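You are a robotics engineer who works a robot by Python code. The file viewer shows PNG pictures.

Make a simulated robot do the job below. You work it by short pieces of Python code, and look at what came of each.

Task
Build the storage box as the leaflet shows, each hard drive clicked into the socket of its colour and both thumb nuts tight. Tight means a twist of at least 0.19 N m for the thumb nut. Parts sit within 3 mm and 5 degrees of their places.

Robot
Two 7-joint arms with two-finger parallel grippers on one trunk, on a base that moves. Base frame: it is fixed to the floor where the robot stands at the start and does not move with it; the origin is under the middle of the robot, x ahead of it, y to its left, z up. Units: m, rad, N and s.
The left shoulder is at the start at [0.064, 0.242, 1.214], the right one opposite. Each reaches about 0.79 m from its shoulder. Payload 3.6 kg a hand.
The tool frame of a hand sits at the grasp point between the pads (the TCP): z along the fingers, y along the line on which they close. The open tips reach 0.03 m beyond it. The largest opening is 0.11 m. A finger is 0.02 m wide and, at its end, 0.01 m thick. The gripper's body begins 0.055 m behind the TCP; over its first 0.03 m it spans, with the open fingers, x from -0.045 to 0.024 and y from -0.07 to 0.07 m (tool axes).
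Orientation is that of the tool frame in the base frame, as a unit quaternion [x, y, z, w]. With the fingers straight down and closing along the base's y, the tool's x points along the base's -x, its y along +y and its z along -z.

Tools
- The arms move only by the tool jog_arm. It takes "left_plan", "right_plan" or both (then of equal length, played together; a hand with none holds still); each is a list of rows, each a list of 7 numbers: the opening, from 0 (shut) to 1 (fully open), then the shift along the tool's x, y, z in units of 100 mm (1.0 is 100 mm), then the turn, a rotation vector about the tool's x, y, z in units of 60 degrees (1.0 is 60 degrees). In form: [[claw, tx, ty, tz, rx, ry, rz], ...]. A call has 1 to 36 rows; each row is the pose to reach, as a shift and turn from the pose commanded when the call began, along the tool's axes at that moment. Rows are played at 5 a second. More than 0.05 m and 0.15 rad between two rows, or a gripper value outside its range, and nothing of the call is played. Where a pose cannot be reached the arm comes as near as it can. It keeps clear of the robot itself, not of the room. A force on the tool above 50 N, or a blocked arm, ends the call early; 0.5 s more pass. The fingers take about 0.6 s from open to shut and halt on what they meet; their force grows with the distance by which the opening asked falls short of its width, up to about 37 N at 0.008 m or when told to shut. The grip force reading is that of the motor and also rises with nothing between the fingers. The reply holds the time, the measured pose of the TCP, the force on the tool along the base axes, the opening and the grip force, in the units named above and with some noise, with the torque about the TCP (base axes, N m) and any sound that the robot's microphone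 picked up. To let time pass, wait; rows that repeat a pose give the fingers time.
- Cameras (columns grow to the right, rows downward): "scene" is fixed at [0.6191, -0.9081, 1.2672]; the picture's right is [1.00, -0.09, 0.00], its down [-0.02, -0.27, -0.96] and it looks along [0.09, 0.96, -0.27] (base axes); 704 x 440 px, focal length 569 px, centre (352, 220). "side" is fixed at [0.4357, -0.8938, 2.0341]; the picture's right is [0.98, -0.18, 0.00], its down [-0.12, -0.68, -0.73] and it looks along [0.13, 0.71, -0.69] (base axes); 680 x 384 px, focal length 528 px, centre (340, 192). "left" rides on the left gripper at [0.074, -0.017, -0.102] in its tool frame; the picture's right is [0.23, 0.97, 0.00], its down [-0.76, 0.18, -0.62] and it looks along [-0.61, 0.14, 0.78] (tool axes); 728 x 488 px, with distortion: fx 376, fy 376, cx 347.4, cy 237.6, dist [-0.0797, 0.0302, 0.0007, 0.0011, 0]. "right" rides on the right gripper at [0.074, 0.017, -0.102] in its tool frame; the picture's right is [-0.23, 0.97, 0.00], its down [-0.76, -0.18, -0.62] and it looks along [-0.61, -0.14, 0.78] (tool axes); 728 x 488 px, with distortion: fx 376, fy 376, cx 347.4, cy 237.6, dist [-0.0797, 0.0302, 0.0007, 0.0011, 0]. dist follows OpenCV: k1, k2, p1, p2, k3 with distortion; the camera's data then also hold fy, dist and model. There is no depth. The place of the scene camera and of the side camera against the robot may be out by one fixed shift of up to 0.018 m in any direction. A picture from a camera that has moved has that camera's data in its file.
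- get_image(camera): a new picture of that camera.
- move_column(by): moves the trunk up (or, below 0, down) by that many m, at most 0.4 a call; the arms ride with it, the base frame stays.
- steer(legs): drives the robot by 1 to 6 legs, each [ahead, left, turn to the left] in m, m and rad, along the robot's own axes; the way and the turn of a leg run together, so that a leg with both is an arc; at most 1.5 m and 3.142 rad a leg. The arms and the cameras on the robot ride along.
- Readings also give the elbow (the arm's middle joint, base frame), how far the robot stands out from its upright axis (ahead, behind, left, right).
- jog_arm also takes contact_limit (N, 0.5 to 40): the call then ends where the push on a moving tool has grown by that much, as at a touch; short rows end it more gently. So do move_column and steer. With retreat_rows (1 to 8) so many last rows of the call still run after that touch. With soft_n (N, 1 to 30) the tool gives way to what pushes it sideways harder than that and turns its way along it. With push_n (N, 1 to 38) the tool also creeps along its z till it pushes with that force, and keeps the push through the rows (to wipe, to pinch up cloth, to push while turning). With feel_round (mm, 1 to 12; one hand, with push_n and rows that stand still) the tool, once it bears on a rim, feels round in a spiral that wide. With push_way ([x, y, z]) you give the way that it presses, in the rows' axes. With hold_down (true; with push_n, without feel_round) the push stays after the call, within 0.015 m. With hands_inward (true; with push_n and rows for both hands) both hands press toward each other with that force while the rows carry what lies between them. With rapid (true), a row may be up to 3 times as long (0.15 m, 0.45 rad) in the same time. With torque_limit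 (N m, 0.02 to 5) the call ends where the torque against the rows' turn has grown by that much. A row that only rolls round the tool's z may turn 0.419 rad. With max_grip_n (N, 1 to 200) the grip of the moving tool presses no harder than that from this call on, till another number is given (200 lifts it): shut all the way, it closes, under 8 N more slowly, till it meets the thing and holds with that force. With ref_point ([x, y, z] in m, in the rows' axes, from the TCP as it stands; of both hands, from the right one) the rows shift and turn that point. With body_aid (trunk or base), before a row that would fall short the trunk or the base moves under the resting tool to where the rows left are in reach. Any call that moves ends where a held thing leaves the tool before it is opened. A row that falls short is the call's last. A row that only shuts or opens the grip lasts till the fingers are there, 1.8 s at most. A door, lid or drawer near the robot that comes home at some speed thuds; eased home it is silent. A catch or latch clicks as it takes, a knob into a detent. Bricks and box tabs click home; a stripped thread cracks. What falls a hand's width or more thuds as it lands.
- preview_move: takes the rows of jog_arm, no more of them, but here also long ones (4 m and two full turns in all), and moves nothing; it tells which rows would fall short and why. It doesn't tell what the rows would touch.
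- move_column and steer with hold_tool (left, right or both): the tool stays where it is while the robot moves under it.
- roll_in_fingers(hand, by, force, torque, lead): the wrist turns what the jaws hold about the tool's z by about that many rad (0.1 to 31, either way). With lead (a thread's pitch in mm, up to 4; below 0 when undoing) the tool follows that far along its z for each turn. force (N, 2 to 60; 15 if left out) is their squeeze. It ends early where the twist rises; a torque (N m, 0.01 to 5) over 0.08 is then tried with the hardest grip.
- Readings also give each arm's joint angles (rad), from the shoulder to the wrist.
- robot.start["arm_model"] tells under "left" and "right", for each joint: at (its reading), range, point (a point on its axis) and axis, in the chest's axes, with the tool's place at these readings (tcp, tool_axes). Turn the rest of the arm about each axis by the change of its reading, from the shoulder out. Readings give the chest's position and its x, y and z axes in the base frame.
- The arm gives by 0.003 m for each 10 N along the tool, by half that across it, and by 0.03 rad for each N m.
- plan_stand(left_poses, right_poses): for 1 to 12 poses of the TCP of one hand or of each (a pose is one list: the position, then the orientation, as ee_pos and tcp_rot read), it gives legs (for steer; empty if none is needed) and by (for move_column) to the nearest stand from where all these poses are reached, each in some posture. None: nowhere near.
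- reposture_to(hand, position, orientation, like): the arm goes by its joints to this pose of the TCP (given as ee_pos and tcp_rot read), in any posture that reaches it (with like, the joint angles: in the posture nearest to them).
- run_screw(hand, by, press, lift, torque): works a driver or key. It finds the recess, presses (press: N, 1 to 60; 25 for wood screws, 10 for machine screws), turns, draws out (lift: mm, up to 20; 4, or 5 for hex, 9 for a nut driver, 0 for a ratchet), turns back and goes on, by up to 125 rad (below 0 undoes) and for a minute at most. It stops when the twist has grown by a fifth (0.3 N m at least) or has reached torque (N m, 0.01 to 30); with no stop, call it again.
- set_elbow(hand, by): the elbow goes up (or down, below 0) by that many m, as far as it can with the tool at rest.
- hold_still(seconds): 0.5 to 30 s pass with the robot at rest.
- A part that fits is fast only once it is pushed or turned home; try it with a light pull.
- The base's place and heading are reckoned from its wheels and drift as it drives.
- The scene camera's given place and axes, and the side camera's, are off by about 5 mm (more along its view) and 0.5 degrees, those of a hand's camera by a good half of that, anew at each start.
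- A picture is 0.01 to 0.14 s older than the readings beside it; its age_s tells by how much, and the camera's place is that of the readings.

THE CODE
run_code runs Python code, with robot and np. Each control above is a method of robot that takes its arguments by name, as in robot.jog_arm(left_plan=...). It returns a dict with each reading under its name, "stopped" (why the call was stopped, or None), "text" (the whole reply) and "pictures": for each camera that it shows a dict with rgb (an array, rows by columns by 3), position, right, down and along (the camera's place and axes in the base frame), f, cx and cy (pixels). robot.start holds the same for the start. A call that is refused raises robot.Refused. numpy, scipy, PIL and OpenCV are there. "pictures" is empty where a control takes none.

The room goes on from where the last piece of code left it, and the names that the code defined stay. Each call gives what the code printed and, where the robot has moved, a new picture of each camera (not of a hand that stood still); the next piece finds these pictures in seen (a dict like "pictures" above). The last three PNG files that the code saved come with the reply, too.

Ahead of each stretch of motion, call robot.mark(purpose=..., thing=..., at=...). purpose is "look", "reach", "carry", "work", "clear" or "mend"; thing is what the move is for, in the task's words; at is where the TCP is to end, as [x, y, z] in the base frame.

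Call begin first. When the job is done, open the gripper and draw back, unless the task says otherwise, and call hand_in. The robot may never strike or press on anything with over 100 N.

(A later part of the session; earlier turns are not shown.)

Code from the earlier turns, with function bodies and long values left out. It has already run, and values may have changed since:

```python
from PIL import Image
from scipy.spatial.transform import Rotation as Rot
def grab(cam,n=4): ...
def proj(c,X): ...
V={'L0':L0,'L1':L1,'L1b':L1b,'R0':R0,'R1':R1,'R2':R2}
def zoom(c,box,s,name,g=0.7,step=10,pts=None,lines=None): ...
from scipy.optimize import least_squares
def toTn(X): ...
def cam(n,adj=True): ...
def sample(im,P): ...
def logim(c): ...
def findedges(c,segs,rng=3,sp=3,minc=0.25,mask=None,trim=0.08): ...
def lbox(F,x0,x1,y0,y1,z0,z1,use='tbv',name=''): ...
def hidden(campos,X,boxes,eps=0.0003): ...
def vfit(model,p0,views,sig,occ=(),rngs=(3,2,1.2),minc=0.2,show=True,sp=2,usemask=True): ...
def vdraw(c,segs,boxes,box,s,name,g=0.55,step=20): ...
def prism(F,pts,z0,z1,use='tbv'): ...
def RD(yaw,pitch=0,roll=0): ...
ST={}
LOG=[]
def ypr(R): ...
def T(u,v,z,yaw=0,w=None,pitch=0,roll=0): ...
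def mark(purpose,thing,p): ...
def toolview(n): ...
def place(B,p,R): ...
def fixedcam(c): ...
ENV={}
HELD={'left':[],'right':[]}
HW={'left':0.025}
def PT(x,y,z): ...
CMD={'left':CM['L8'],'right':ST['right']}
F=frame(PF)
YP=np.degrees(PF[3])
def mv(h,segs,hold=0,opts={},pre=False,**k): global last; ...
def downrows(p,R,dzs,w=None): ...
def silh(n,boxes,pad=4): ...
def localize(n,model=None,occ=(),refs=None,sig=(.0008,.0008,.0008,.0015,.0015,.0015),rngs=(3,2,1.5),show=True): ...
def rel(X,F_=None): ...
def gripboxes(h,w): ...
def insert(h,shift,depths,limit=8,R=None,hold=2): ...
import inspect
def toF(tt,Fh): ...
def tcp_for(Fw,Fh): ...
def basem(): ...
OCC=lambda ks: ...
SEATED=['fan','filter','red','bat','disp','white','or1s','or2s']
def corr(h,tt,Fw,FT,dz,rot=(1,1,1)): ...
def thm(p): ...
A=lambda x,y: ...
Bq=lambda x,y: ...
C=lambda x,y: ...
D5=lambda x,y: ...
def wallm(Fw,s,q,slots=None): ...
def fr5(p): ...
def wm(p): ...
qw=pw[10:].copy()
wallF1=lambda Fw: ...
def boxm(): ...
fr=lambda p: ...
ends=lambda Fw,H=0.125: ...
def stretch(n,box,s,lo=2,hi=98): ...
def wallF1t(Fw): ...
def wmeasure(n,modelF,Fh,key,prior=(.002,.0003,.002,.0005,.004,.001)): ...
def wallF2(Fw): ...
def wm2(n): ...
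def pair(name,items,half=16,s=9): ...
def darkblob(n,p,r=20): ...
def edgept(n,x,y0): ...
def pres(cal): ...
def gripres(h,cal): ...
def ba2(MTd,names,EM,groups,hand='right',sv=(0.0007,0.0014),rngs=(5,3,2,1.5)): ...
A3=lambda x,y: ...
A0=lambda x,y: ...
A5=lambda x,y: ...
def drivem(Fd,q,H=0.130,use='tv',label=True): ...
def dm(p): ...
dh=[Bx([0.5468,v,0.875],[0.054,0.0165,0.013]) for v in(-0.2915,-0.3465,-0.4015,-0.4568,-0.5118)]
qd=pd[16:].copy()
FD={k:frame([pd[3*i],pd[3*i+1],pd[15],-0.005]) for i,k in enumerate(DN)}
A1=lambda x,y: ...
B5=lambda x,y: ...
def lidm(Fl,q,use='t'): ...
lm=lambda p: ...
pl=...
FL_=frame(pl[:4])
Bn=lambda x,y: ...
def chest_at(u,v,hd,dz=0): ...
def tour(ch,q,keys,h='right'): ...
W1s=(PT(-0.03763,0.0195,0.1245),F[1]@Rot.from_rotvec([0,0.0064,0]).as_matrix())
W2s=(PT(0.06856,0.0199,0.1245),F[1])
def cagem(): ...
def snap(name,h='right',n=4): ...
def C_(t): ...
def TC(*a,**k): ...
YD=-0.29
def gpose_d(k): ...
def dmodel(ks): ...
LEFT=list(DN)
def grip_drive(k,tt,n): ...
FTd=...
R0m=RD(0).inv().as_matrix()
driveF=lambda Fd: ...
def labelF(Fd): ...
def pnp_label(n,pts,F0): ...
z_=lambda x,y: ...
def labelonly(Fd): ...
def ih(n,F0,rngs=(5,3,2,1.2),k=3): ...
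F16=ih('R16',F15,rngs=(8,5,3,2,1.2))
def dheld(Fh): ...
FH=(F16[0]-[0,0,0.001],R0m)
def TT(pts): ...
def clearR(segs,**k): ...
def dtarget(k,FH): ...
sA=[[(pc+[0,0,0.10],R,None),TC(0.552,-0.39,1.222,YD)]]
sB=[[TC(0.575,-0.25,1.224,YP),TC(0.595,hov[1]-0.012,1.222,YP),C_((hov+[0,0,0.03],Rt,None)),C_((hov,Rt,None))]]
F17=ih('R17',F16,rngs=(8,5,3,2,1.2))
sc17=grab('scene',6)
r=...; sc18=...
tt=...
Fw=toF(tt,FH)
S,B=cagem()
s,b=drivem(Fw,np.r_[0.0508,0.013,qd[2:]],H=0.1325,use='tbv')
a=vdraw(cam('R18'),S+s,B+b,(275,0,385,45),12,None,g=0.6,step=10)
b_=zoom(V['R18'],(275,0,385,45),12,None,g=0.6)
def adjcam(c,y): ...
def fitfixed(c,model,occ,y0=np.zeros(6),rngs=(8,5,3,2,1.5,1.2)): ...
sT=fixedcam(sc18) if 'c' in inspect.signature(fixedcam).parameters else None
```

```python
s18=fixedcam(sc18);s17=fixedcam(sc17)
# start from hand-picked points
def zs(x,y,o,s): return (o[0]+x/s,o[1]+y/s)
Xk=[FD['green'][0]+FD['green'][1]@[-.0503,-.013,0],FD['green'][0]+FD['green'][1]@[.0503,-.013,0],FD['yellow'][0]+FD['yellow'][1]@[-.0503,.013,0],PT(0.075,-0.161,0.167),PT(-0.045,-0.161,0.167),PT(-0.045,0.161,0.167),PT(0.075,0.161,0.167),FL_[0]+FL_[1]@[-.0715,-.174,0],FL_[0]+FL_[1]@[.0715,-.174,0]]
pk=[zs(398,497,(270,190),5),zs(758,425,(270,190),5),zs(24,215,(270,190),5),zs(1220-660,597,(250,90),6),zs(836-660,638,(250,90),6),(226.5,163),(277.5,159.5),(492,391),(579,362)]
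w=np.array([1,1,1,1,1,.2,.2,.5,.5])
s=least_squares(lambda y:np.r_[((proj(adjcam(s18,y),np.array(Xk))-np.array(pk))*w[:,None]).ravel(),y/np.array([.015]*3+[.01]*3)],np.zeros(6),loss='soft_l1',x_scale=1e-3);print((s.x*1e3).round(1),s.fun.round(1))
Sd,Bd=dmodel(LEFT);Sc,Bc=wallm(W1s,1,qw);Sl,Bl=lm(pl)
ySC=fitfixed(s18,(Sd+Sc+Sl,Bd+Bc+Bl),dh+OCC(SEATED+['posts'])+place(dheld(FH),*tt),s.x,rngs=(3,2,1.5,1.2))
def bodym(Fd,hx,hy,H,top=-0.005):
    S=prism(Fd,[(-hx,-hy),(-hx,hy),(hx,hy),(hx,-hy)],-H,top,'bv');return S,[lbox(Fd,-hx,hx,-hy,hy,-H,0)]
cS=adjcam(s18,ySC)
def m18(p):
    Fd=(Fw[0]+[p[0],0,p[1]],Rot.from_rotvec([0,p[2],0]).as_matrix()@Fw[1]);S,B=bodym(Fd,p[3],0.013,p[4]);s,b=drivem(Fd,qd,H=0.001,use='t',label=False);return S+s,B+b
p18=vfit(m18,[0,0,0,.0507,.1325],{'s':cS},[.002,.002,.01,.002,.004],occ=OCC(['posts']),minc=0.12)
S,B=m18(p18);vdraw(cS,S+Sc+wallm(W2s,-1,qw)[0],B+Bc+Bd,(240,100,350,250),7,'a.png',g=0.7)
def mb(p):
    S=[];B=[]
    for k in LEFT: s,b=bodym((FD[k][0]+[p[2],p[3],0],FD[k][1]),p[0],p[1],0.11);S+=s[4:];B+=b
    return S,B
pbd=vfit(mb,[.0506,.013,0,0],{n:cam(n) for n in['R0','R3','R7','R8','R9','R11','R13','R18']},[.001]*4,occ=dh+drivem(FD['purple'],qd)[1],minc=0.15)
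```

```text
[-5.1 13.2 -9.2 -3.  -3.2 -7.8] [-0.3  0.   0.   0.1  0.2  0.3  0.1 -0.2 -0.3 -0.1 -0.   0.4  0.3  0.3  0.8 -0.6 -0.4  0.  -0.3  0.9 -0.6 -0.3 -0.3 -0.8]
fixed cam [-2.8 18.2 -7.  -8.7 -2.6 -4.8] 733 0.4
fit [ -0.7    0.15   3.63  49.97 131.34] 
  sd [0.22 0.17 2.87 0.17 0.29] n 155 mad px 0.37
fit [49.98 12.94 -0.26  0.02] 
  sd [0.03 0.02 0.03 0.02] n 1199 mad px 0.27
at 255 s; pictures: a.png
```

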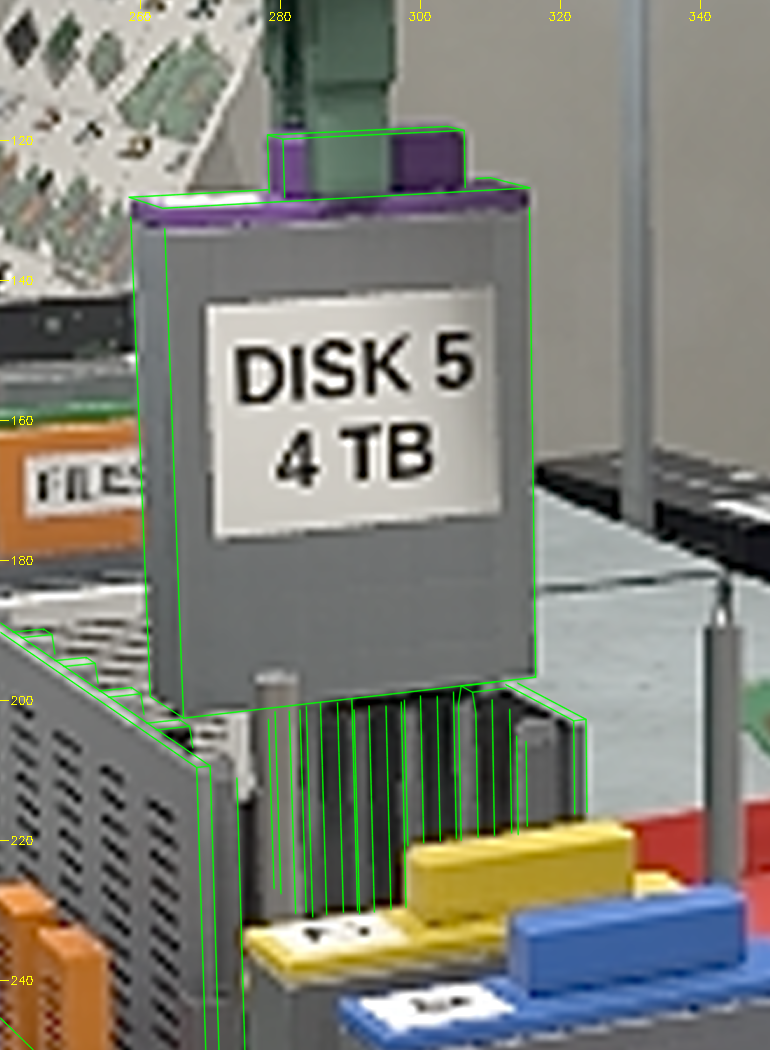

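```python
HB=0.1313
def dheld(Fh): return drivem(Fh,np.r_[0.0503,0.013,qd[2:]],H=HB)[1]+[lbox(Fh,-0.005,0.037,-0.003,0.003,-0.139,-HB,name='held')]
def wallsm():
    S1,B1=wallm(W1s,1,qw);S2,B2=wallm(W2s,-1,qw);return S1+S2,B1+B2
INS=[]
def scenem():
    S,B=cagem()
    for k in INS: s,b=drivem(FS[k],qd,H=0.02,use='t');S+=s;B+=drivem(FS[k],qd,H=HB)[1]
    return S,B
def frontgap(n,tt,FH):
    """drive's lower front edge and the front wall's top edges, in plate x (mm)"""
    c=cam(n);Fw=toF(tt,FH);yb=rel(Fw[0])[1]*1e-3;zb=rel(Fw[0])[2]*1e-3-HB;out=[]
    def scan(ys,z,xs):
        X=np.array([[PT(x,y,z) for x in xs] for y in ys]);P=proj(c,X.reshape(-1,3)).reshape(len(ys),len(xs),2);ok=(P[:,:,1]>0.5).all(1)
        pr=sample(logim(V[n]),P[ok]).mean(0);g=np.linalg.norm(pr[6:]-pr[:-6],axis=1);x=xs[3:-3]
        pk=[i for i in range(1,len(g)-1) if g[i]>=g[i-1] and g[i]>g[i+1] and g[i]>0.25*g.max()];return [(round(x[i]*1e3,2),round(g[i],2)) for i in pk]
    xs=np.arange(-0.0415,-0.030,0.0001)
    print('  at drive, foot level',scan(yb+np.linspace(-.010,.002,9),zb,xs),'wall level',scan(yb+np.linspace(-.010,.002,9),0.1245,xs))
    print('  beside it, wall level',scan(yb+np.linspace(-.027,-.021,7),0.1245,xs))
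def dmeas(n,FH,k):
    if n not in V: snap(n,n=8)
    Fh=ih(n,(FH[0]+[0,0,0.001],R0m));FH=(Fh[0]-[0,0,0.001],R0m)
    V[n]['extra']=silh(n,dheld(FH),pad=3)
    tt=localize(n,scenem(),place(dheld(FH),*ST['right'])+OCC(SEATED),sig=(.0015,.0015,.0015,.002,.002,.002),rngs=(5,3,2,1.5,1.2))
    Fw=toF(tt,FH);b=rel(Fw[0]+Fw[1]@[-0.0003,0.0004,-HB]);print('top',rel(Fw[0]),'foot',b,'target',rel(FTd[k][0])[:2],'yaw err',round(np.radians(ypr(tt[1])[0]-YP)*1e3,1))
    return tt,FH,Fw,b
FS={}
tt,FH,Fw,b=dmeas('R18',FH,'purple');frontgap('R18',tt,FH)
r=insert('right',(0.0018,-0.0008),[2,4.5,6.5],limit=5,R=Rot.from_rotvec([0,0,-0.003])*CMD['right'][1],hold=1)
tt,FH,Fw,b=dmeas('R19',FH,'purple');frontgap('R19',tt,FH)
zoom(V['R19'],(275,0,385,45),12,'a.png',g=0.6)
```

```text
R18 in hand [-0.81 -0.67 34.06] [-0.  -0.  -0.3]
R18 adj [-0.71 -0.84 -0.82 -0.38 -2.02 -0.96] matches [9, 4] edges (645, np.float64(0.45))
  true tcp [ 595.48  -91.18 1167.79] [-0.22 -0.1   0.16] true-cmd [ 1.32  2.46 -0.44] [-2.9 -1.7  7.1]
top [ 13.88 -59.63 264.67] foot [ 13.81 -59.61 133.37] target [ 15.2 -60.3] yaw err 4.5
  at drive, foot level [(np.float64(-40.0), np.float32(1.69)), (np.float64(-37.0), np.float32(1.47))] wall level [(np.float64(-41.0), np.float32(0.89)), (np.float64(-39.1), np.float32(1.65)), (np.float64(-36.1), np.float32(1.43))]
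  beside it, wall level [(np.float64(-39.1), np.float32(1.57)), (np.float64(-35.3), np.float32(3.47))]
t=256.4 right p=[ 595.   -92.8 1163.3] ypr=[-0.15 -0.12  0.04] F=[-1.1 -0.4 -5.7] M=[-0.   -0.03  0.01] w=0.0126 gf=37.0 stopped=None
   miss mm=[-0.92  1.6   1.53] mrad=[-0.7 -2.1 11.3] ee-cam=[-0.4 -1.1 -1.6]
went down 6.1 mm
R19 in hand [-0.83 -0.7  34.12] [-0. -0. -0.]
R19 adj [-0.39 -1.47 -0.    0.34 -2.57 -0.62] matches [6, 4, 4] edges (664, np.float64(0.48))
  true tcp [ 596.41  -91.58 1161.02] [-0.21 -0.07  0.17] true-cmd [ 0.46  2.87 -0.71] [-2.9 -1.2 10.2]
top [ 14.83 -60.05 257.84] foot [ 14.68 -60.04 126.54] target [ 15.2 -60.3] yaw err 4.6
  at drive, foot level [(np.float64(-41.1), np.float32(0.87)), (np.float64(-39.4), np.float32(1.43)), (np.float64(-36.2), np.float32(1.25))] wall level [(np.float64(-40.9), np.float32(0.88)), (np.float64(-39.2), np.float32(1.42)), (np.float64(-36.0), np.float32(1.24))]
  beside it, wall level [(np.float64(-39.1), np.float32(1.56)), (np.float64(-35.2), np.float32(3.55))]
at 256 s; pictures: scene, right, side, a.png
```

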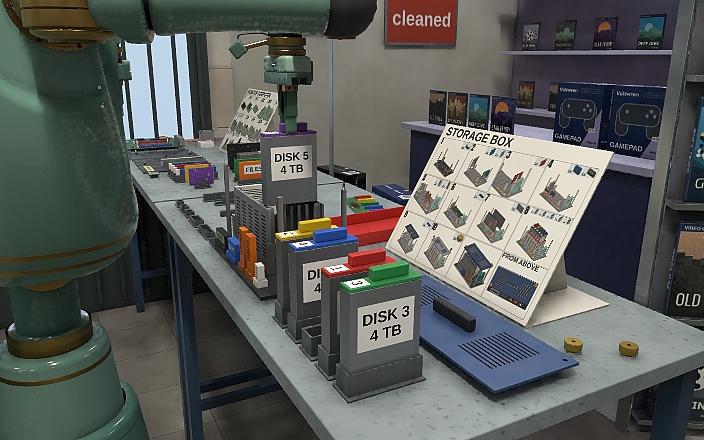

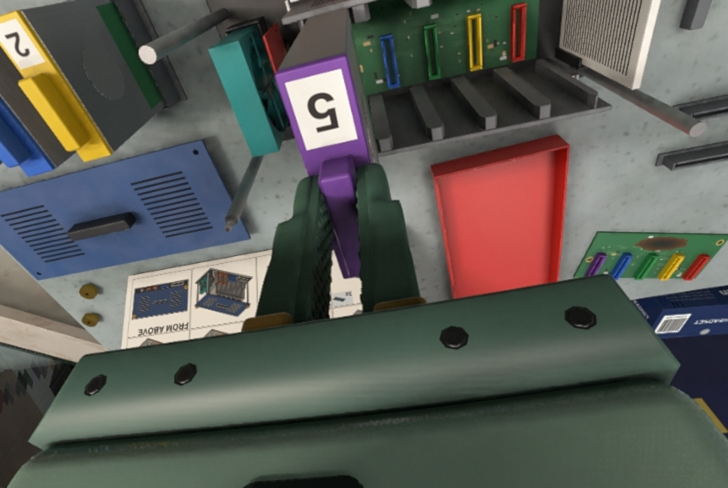

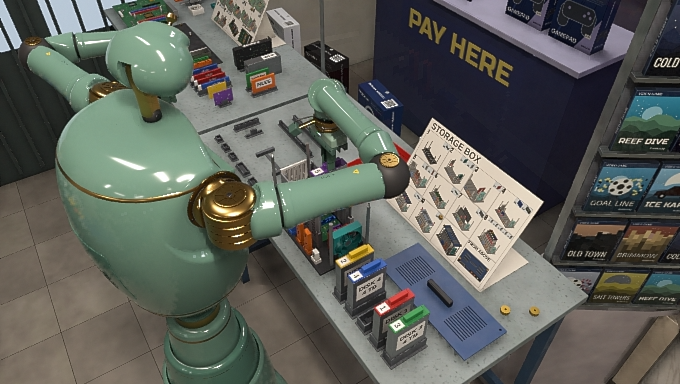

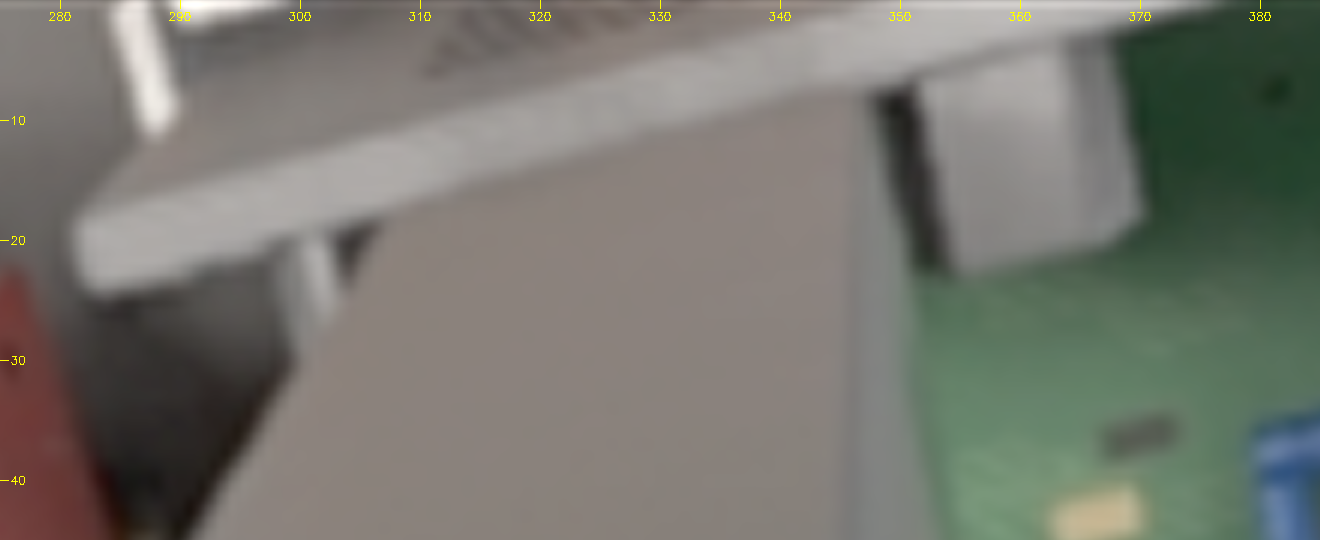

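```python
r=insert('right',(0.0018,-0.0002),[0,0.5,2,4,7,11,15],limit=4,R=Rot.from_rotvec([0,0,-0.002])*CMD['right'][1],hold=1)
tt,FH,Fw,b=dmeas('R20',FH,'purple')
zoom(V['R20'],(275,0,385,45),12,'a.png',g=0.6)
```

```text
t=258.4 right p=[ 597.8  -93.5 1147.2] ypr=[-0.73 -0.09  0.03] F=[-0.3 -0.7 -5.5] M=[ 0.02 -0.01 -0.01] w=0.0126 gf=36.3 stopped=None
   miss mm=[0.   1.12 0.49] mrad=[-0.6 -1.6  3.1] ee-cam=[-0.4 -1.1 -1.3]
went down 15.9 mm
R20 in hand [-0.83 -0.69 34.11] [-0.  -0.  -0.4]
R20 adj [-0.49 -2.16 -1.24 -0.75 -1.02 -1.88] matches [7] edges (676, np.float64(0.45))
  true tcp [ 597.99  -91.87 1145.61] [-0.68 -0.11  0.15] true-cmd [ 0.24  2.79 -1.13] [-2.7 -1.8  4. ]
top [ 16.42 -60.32 242.44] foot [ 16.36 -60.27 111.14] target [ 15.2 -60.3] yaw err -3.7
at 258 s; pictures: scene, right, side, a.png
```

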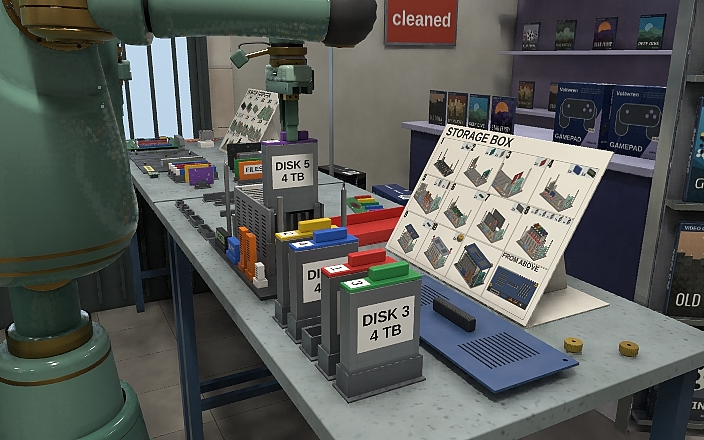

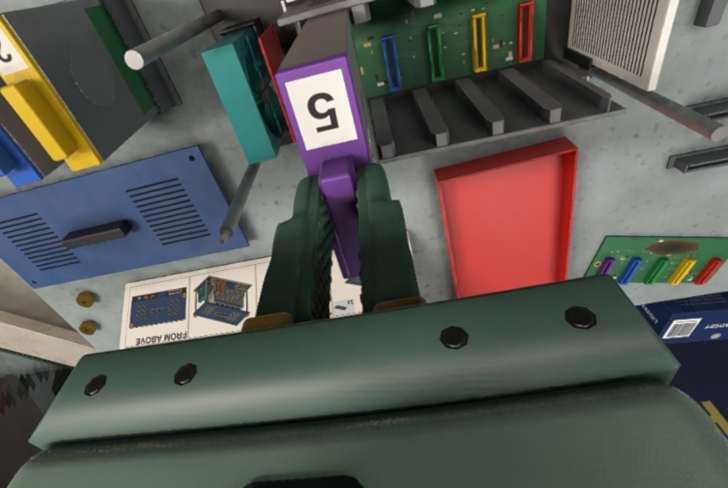

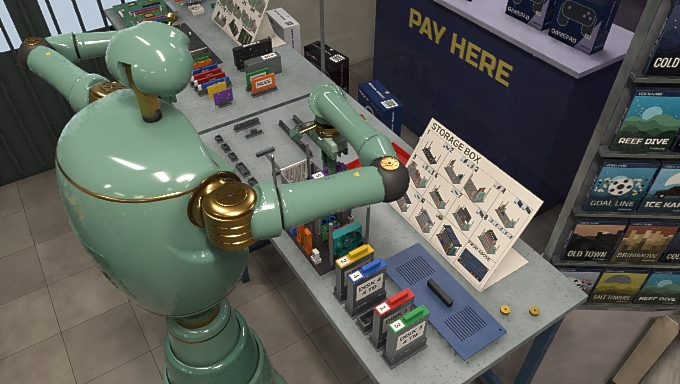

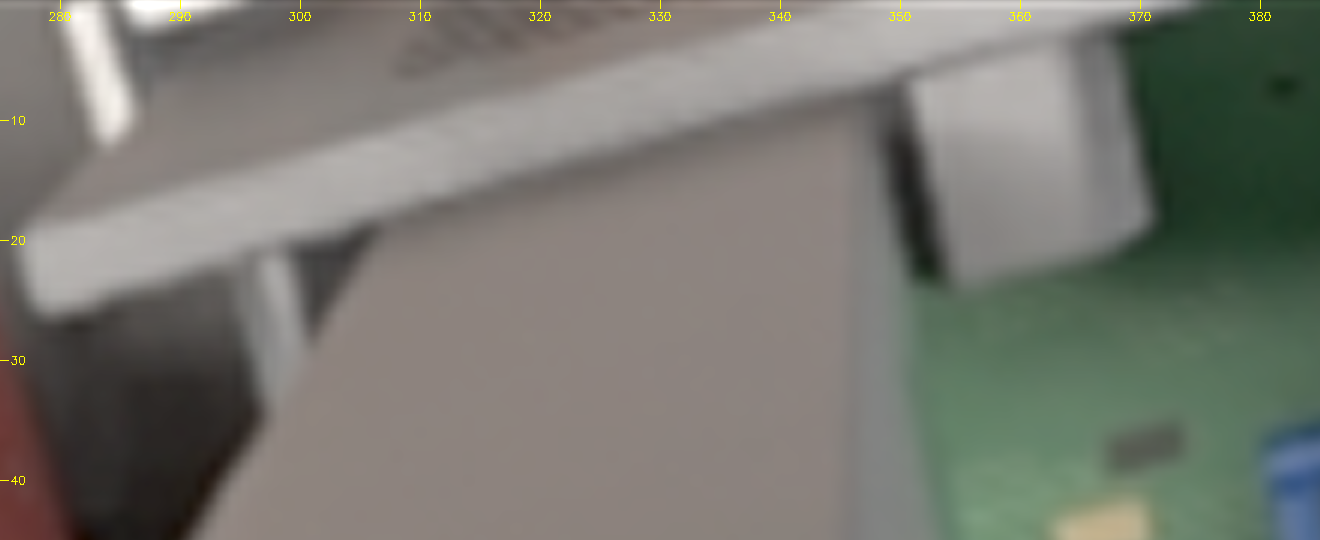

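```python
r=insert('right',(-0.0007,-0.0001),[4]+list(range(9,85,5))+[87,90,93,96,98],limit=12,R=Rot.from_rotvec([0,0,0.002])*CMD['right'][1],hold=1)
tt,FH,Fw,b=dmeas('R21',FH,'purple')
```

```text
t=263.2 right p=[ 595.9  -94.  1050.1] ypr=[-0.76 -0.04  0.06] F=[-0.1  1.8 -2.4] M=[ 0.09 -0.    0.06] w=0.0126 gf=37.1 stopped=None
   miss mm=[-1.16  0.8   1.34] mrad=[-1.  -0.8  0.5] ee-cam=[ 1.1 -1.2 -0.9]
   ['heard: snap']
went down 96.9 mm
R21 in hand [-0.82 -0.66 34.09] [-0.  -0.  -1.7]
R21 adj [ 0.08 -0.68 -1.    0.96 -1.48 -0.83] matches [] edges (986, np.float64(0.55))
  true tcp [ 597.34  -92.06 1049.06] [-0.78  0.03  0.14] true-cmd [0.29 2.7  0.32] [-2.4  0.6  0.3]
top [ 15.68 -60.48 145.89] foot [ 15.31 -60.39  14.59] target [ 15.2 -60.3] yaw err -5.3
at 263 s; pictures: scene, right, side
```

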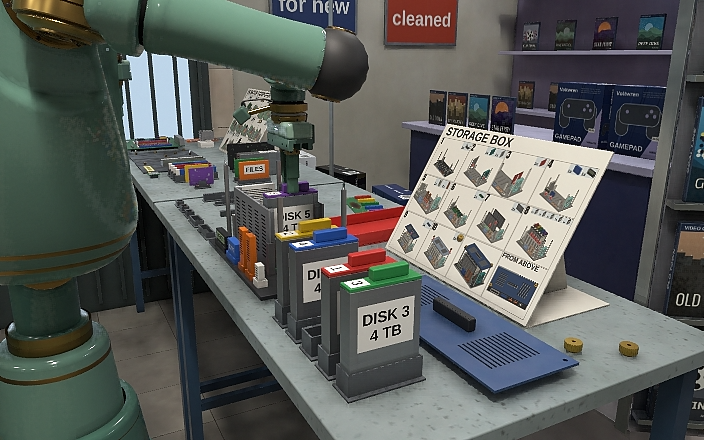

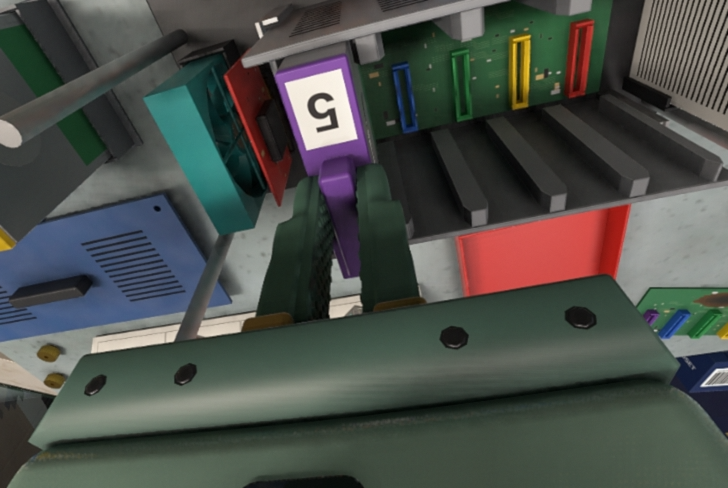

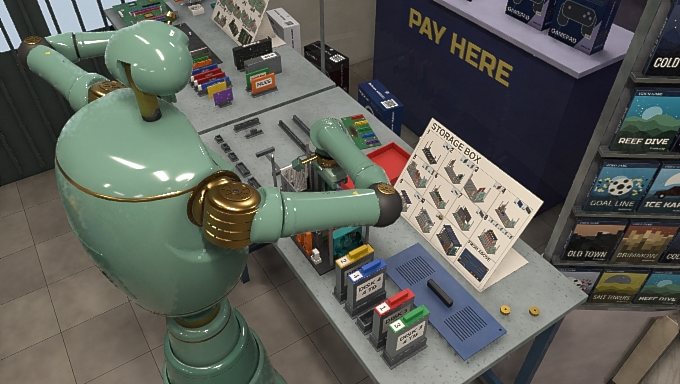

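```python
mark('work','purple hard drive',CMD['right'][0])
r=mv('right',[downrows(*CMD['right'],[3,6])],hold=2)
tt,FH,Fw,b=dmeas('R22',FH,'purple')
```

```text
t=264.1 right p=[ 595.9  -93.9 1050.1] ypr=[-0.77 -0.05  0.05] F=[ 0.3 -0.  11.3] M=[-0.03  0.14 -0.01] w=0.0126 gf=37.2 stopped=None
   miss mm=[-1.16  0.82  7.34] mrad=[-0.8 -0.8  0.5] ee-cam=[ 1.1 -1.2 -0.9]
   ['left_mean force: [-0.77, 0.01, -0.02]', 'right_mean force: [-0.1, 0.14, 12.79]']
R22 in hand [-0.83 -0.66 34.11] [-0.  -0.  -1.8]
R22 adj [-0.03 -0.68 -1.07  0.78 -1.28 -0.73] matches [] edges (985, np.float64(0.55))
  true tcp [ 597.3   -92.13 1049.13] [-0.78  0.01  0.12] true-cmd [0.25 2.63 6.39] [-2.   0.3  0.3]
top [ 15.66 -60.53 145.95] foot [ 15.33 -60.4   14.65] target [ 15.2 -60.3] yaw err -5.3
at 264 s; pictures: scene, side
```

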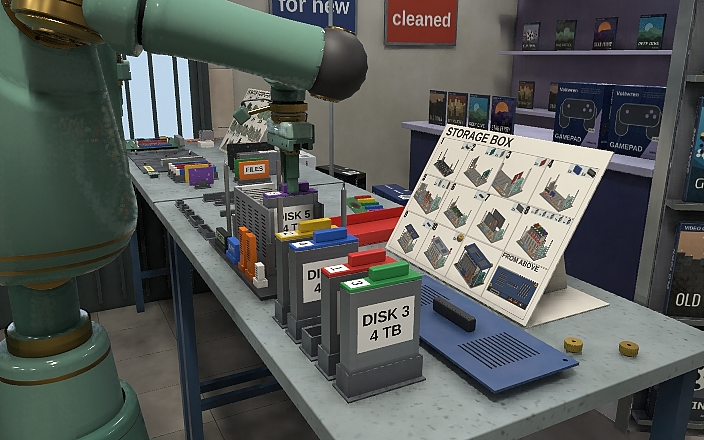

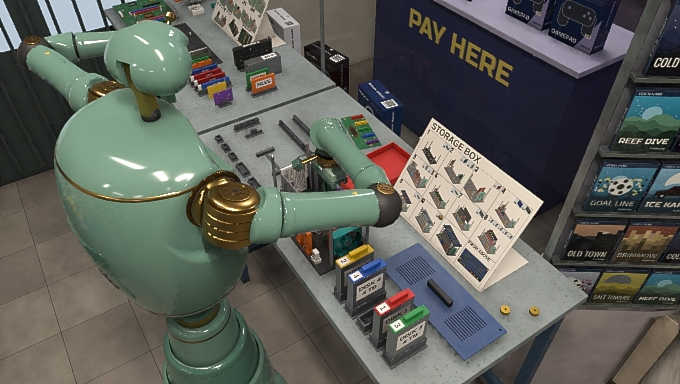

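```python
OFFH=np.array([0.0026,0.0016,-0.0012]);OFFC=np.array([0.0005,0.0027,-0.0007]);YO=-0.28
cnt=[22]
def nn(): cnt[0]+=1;return 'R%d'%cnt[0]
def leave_and_reach(k_done,Fw,k,ease):
    FS[k_done]=(Fw[0],F[1]);INS.append(k_done);ENV['in_'+k_done]=drivem(FS[k_done],np.r_[qd[:4],0.007,0.018,qd[6:]],H=HB)[1];HELD['right']=[];HW['right']=0
    pc,R=CMD['right'];pc=pc+[0,0,ease*1e-3]
    mark('clear',k_done+' hard drive',pc+[0,0,.04])
    r=mv('right',[([(pc,R,None)],dict(raw=True)),0.025,[(pc+[0,0,.03],R,.025)]])
    if k is None: return
    g=gpose_d(k)-OFFH
    s=[[(pc+[0,-0.008,.052],R,.026),T(0.575,max(g[1]+0.05,-0.22),1.105,YD+YO,.028),T(g[0],g[1]+0.006,1.095,YD+YO,.028),T(g[0],g[1],1.07,YD+YO,.026),T(g[0],g[1],g[2]+0.006,YD+YO,.024)]]
    if clearR(s,top=3)<0.003: return
    mark('reach',k+' hard drive',g);r=mv('right',s,hold=1)
    n=nn();snap(n,n=5);return ih(n,(np.array([0,-0.0007,0.040]),R0m),rngs=(8,5,3,2,1.2))
Fh=leave_and_reach('purple',Fw,'blue',5.5)
vdraw(toolview('R%d'%cnt[0]),*driveF(Fh),(230,0,450,280),3.5,'a.png',g=0.6)
```

```text
t=265.7 right p=[ 596.9  -94.2 1078.6] ypr=[-0.8  -0.03  0.01] F=[-0.1 -0.2 -0.1] M=[ 0.01 -0.01 -0.01] w=0.0248 gf=0.0 stopped=None
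   miss mm=[-0.11  0.58  0.4 ] mrad=[-0.2 -0.5 -0.1] ee-cam=[-0.9 -0.3  0.1]
   ['heard: pop']
clearance: [(('tip', 'd_blue'), np.float64(6.3), 14), (('tip', 'in_purple'), np.float64(15.7), 0), (('tip', 'd_yellow'), np.float64(20.9), 14)]
t=268.5 right p=[ 543.1 -346.9 1042.3] ypr=[-0.12  0.01 -0.21] F=[0.  0.3 0.6] M=[0.02 0.03 0.02] w=0.0238 gf=0.0 stopped=None
   miss mm=[-0.47  1.74  0.87] mrad=[3.7 0.2 7.9] ee-cam=[-0.  -1.1 -1.7]
R23 in hand [-1.94 -1.57 40.06] [-0.  -0.   4.2]
at 269 s; pictures: scene, right, side, a.png
```

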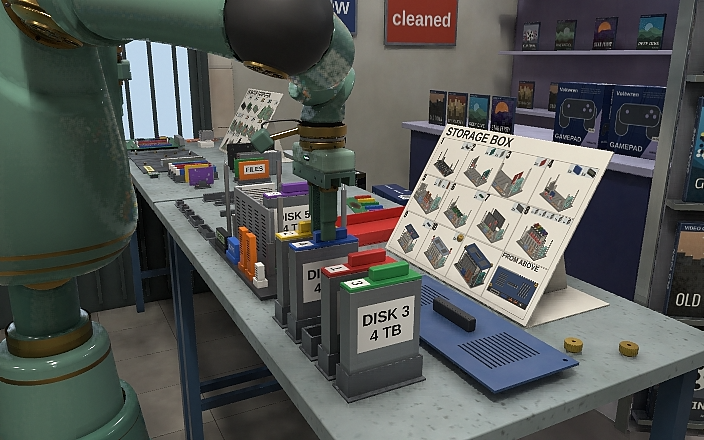

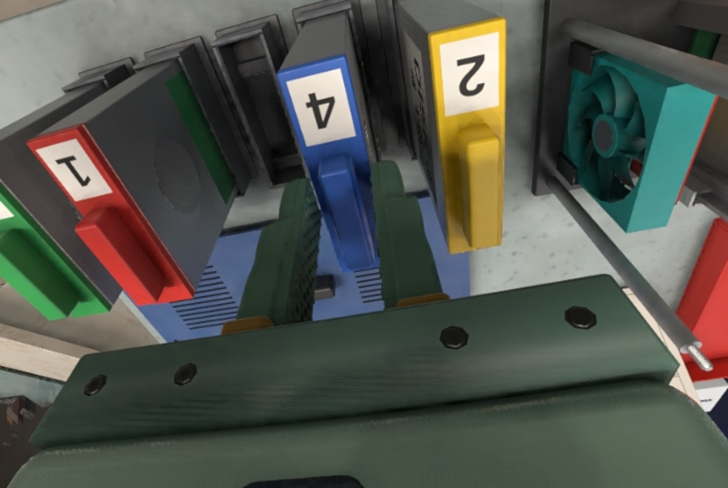

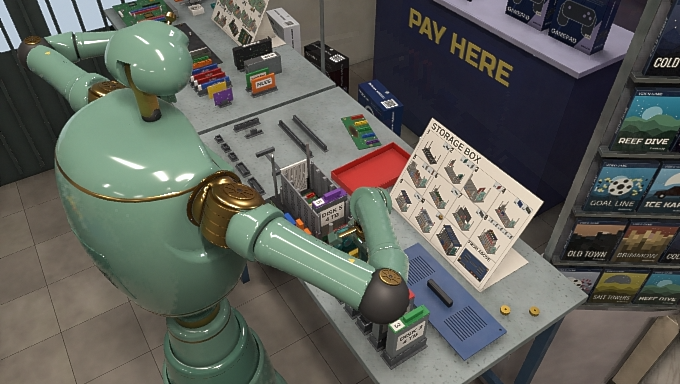

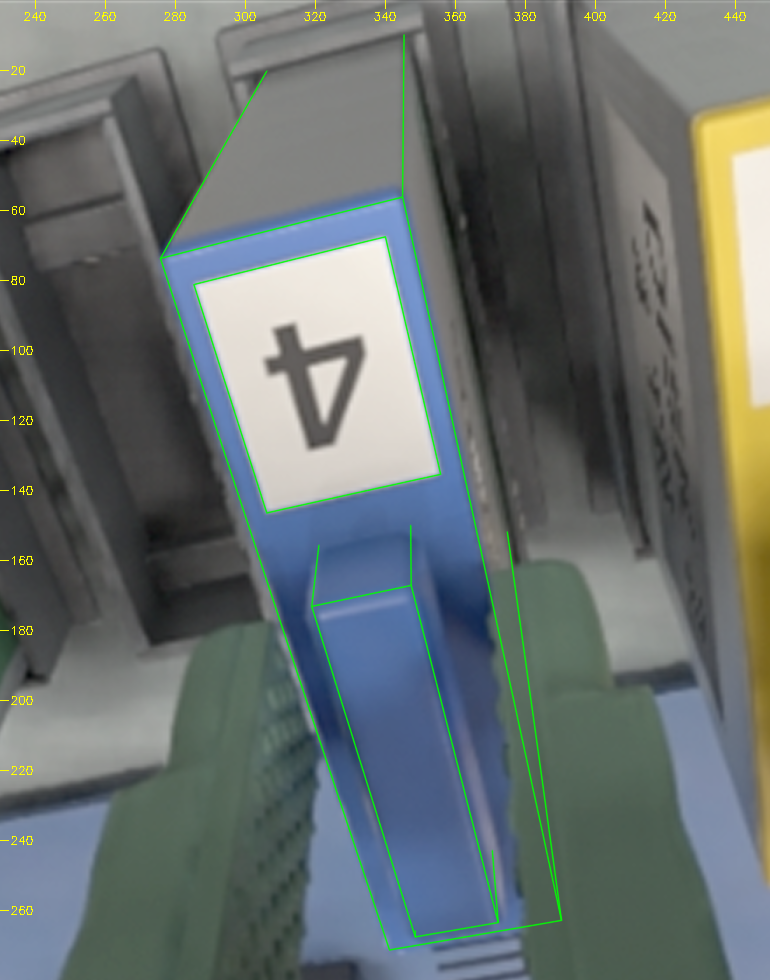

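```python
print([ (h,np.round(t[0]*1e3,1).tolist(),np.round(s_[0]*1e3,1).tolist()) for h,t,s_ in LOG[-3:]])
sc=adjcam(fixedcam(grab('scene',10)),ySC)
S,B=drivem(FS['purple'],np.r_[qd[:4],0.007,0.018,qd[6:]],H=HB)
a=vdraw(sc,S+wallm(W1s,1,qw)[0],B+wallm(W1s,1,qw)[1],(250,170,330,230),12,None,g=0.7,step=10);b=zoom(sc,(250,170,330,230),12,None,g=0.7);Image.fromarray(np.hstack([a[:,:700],b[:,:700]])).save('a.png')
occ=place(gripboxes('right',0.024),ST['right'][0]+OFFH,ST['right'][1])
pz=vfit(lambda p:drivem((FS['purple'][0]+[p[0],0,p[1]],F[1]),qd,H=0.02,use='tv'),[0,0],{'s':sc},[.002,.005],occ=occ+OCC(['posts']),minc=0.15,rngs=(4,3,2,1.2))
```

```text
[('right', [597.1, -94.8, 1042.7], [595.9, -93.9, 1050.1]), ('right', [597.1, -94.8, 1078.2], [596.9, -94.2, 1078.6]), ('right', [543.6, -348.7, 1041.5], [543.1, -346.9, 1042.3])]
fit [-0.47 -0.02] 
  sd [0.27 0.19] n 79 mad px 0.53
at 269 s; pictures: a.png
```

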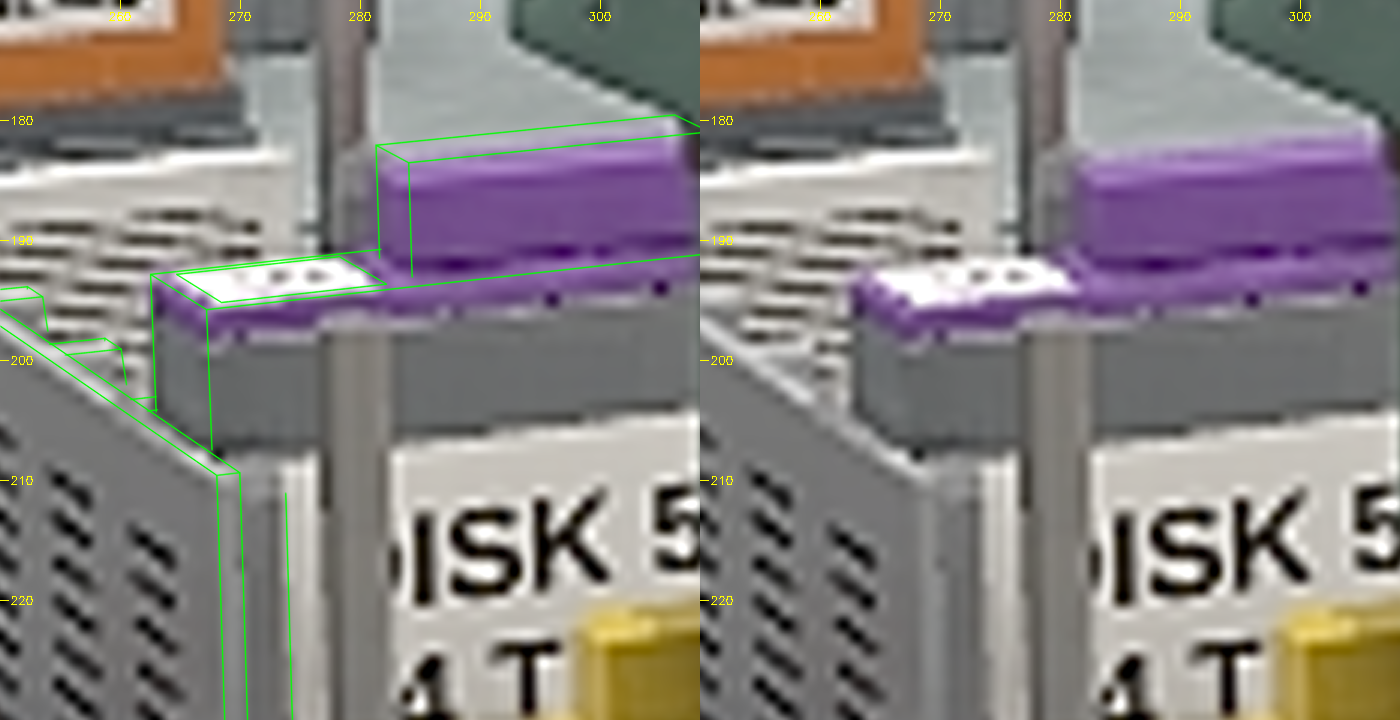

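```python
def take(k,Fh):
    h='right';pc,R=CMD[h];d=np.array([-(Fh[0][0]+0.0006),Fh[0][1]+0.00067,0])*0.8;dz=(Fh[0][2]-0.0341)*1e3
    yw=-Rot.from_matrix(Fh[1]@R0m.T).as_rotvec()[2]*0.6;R1=Rot.from_rotvec([0,0,np.clip(yw,-.004,.004)])*R;p1=pc+d
    r=mv(h,[downrows(p1,R1,[dz*0.55,dz+0.2])],hold=1,opts=dict(contact_limit=4))
    if r['stopped']: CMD[h]=(np.r_[p1[:2],(ST[h][0][2]+toTn(r[h+'_ee_pos'])[2])/2],R1)
    Fh=ih(nn(),(np.array([-0.0006,-0.0007,0.0345]),R0m));ey=Fh[0][1]+0.00067;ez=Fh[0][2]-0.0341
    pc,R=CMD[h];legs=[0.0]
    if abs(ey)>0.0008 or ez>0.001: legs=[([(pc+[0,0.8*ey if abs(ey)>0.0008 else 0,-max(ez-0.0003,0)],R,0.019)],dict(raw=True)),0.0]
    r=mv(h,legs,hold=1);F0=ih(nn(),Fh)
    mark('carry',k+' hard drive',FTd[k][0]+[0,0,0.033]-OFFC)
    r=mv(h,[downrows(*CMD[h],[-2,-5,-9,-14,-19,-24,-29,-34])],hold=1,opts=dict(contact_limit=16))
    F1=ih(nn(),F0,rngs=(8,5,3,2,1.2));ok=abs(F1[0][2]-F0[0][2])<0.001 and not r['stopped'] and r['right_width']>0.011
    print('grip ok' if ok else 'SLIP?');return ok,F1
ok,Fh=take('blue',Fh)
vdraw(toolview('R%d'%cnt[0]),*driveF(Fh),(230,0,450,280),3.5,'a.png',g=0.6)
```

```text
t=269.3 right p=[ 545.1 -347.7 1036. ] ypr=[-0.24 -0.15 -0.21] F=[ 0.2  0.4 -0.1] M=[ 0.01  0.03 -0.03] w=0.0238 gf=0.1 stopped=None
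   miss mm=[0.41 1.68 0.74] mrad=[ 3.6 -2.7  8.3] ee-cam=[ 0.6  0.1 -1.5]
R24 in hand [ 0.76 -0.72 34.16] [-0.  -0.   3.8]
t=270.1 right p=[ 543.7 -347.9 1036. ] ypr=[-0.56 -0.19 -0.1 ] F=[-0.6 -0.9  0.2] M=[-0.01  0.03  0.03] w=0.0125 gf=37.0 stopped=None
   miss mm=[-0.99  1.44  0.72] mrad=[ 1.7 -3.3  2.7] ee-cam=[ 2.2  0.4 -1.7]
   ['left_mean force: [-0.45, 0.07, 0.16]', 'right_mean force: [0.09, -0.11, 0.11]']
R25 in hand [ 0.99 -0.7  33.93] [-0.  -0.  -2.6]
t=272.2 right p=[ 543.3 -349.6 1070.1] ypr=[-0.7  -0.13 -0.2 ] F=[ 0.1  0.2 -6.5] M=[-0.02  0.01 -0.01] w=0.0125 gf=37.2 stopped=None
   miss mm=[-1.39 -0.18  0.82] mrad=[ 3.5 -2.4  0.3] ee-cam=[1.5 0.9 0.4]
R26 in hand [ 0.98 -0.69 33.96] [-0.  -0.  -2.9]
grip ok
at 272 s; pictures: scene, right, side, a.png
```

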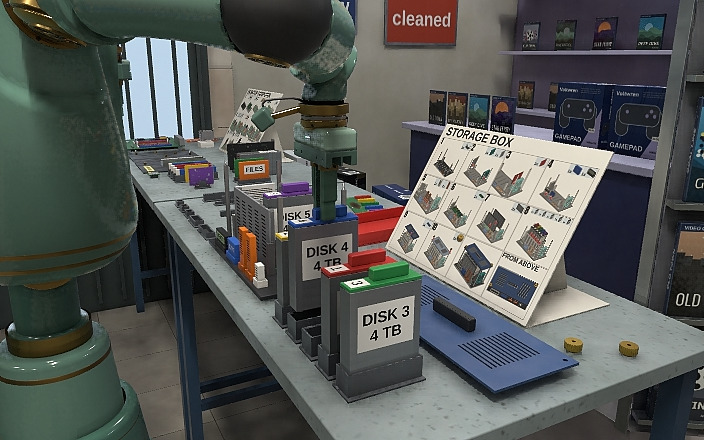

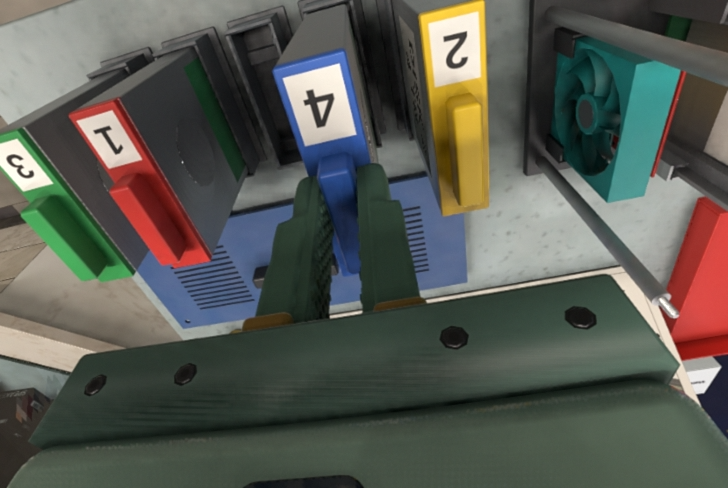

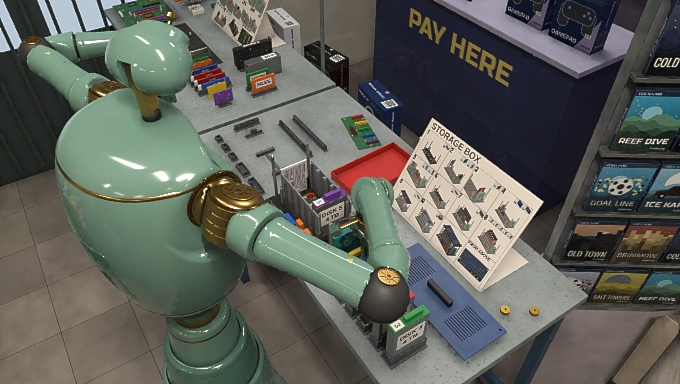

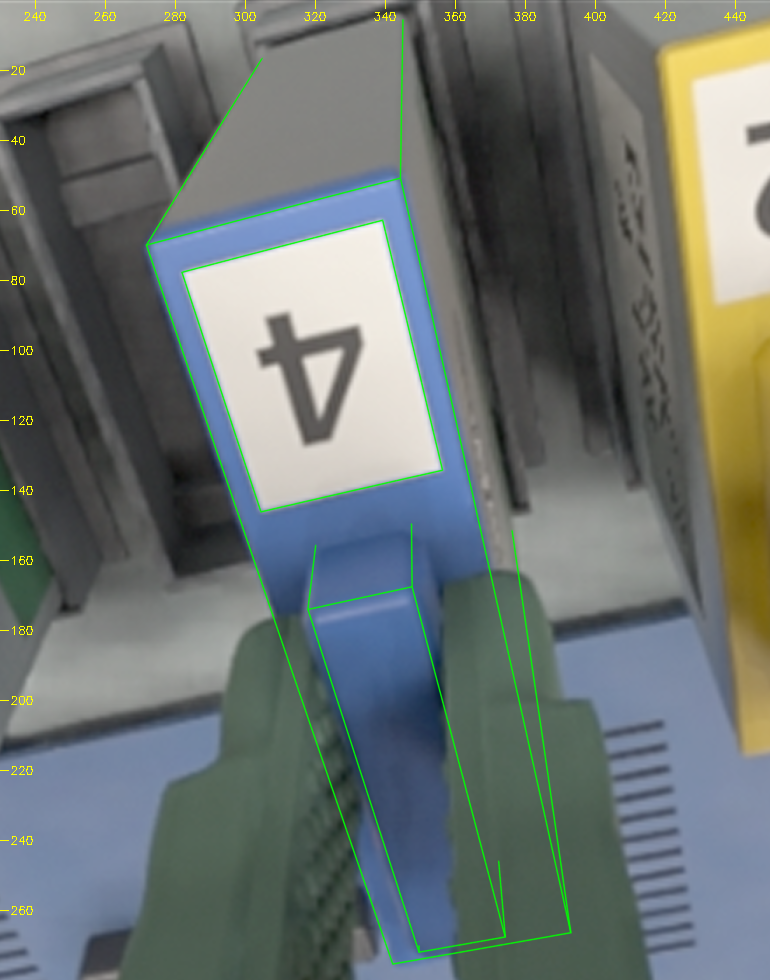

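```python
ENV['in_purple']=drivem(FS['purple'],np.r_[qd[:4],0.007,0.016,qd[6:]],H=HB)[1]
BAY={k:-0.0603+0.04*i for i,k in enumerate(['purple','blue','green','yellow','red'])}
def carry(k,Fh):
    h='right';ENV.pop('d_'+k);LEFT.remove(k);HW[h]=0.013;FH=(Fh[0]-[0,0,0.001],R0m);HELD[h]=dheld(FH)
    pt,_=tcp_for((PT(0.0167,BAY[k]-0.0003,0.1245+0.0055+HB),F[1]),FH);hov=pt-OFFC;Rt=RD(YP+YO-0.05);pc,R=CMD[h]
    s=[[(pc+[0,0,0.075],R,None),T(0.552,pc[1]+0.012,1.212,YD+YO),T(0.573,max(pc[1]+0.07,-0.26),1.224,YP+YO),T(0.592,hov[1]-0.014,1.222,YP+YO),(hov+[0,0,0.03],Rt,None),(hov,Rt,None)]]
    if clearR(s,top=5,hskip=('dholders',))<0.003: return None
    r=mv(h,s,vmax=0.03,ease=3,hold=1);n=nn();out=dmeas(n,FH,k);frontgap(n,out[0],out[1]);zoom(V[n],(260,0,385,50),11,'a.png',g=0.6);return out
tt,FH,Fw,b=carry('blue',Fh)
```

```text
clearance: [(('held', 'wall2s'), np.float64(4.9), 20), (('held', 'wall1s'), np.float64(6.3), 20), (('held', 'in_purple'), np.float64(9.9), 17), (('held', 'posts'), np.float64(20.5), 12), (('held', 'd_yellow'), np.float64(24.4), 5)]
t=276.6 right p=[ 597.9  -54.4 1164.1] ypr=[-0.67 -0.12 -0.15] F=[ 0.1  0.1 -6. ] M=[-0.03  0.    0.01] w=0.0125 gf=36.9 stopped=None
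   miss mm=[-2.09  0.59 -0.92] mrad=[ 2.7 -2.1  2.3] ee-cam=[-0.3 -0.7  1.1]
R27 in hand [ 0.95 -0.7  34.02] [-0.  -0.  -1.6]
R27 adj [ 0.24  0.37 -1.34  2.21 -0.54 -3.01] matches [13] edges (626, np.float64(0.44))
  true tcp [ 599.87  -52.32 1163.91] [-0.55  0.03 -0.05] true-cmd [-0.1   2.64 -1.12] [1.  0.6 4.4]
top [ 16.11 -20.64 260.82] foot [ 15.74 -20.12 129.52] target [ 15.2 -20.3] yaw err -1.4
  at drive, foot level [(np.float64(-39.6), np.float32(1.91)), (np.float64(-36.2), np.float32(3.55)), (np.float64(-34.9), np.float32(2.4))] wall level [(np.float64(-39.2), np.float32(1.93)), (np.float64(-35.7), np.float32(3.65)), (np.float64(-34.4), np.float32(2.43))]
  beside it, wall level [(np.float64(-39.2), np.float32(1.73)), (np.float64(-35.8), np.float32(2.16))]
at 277 s; pictures: scene, right, side, a.png
```

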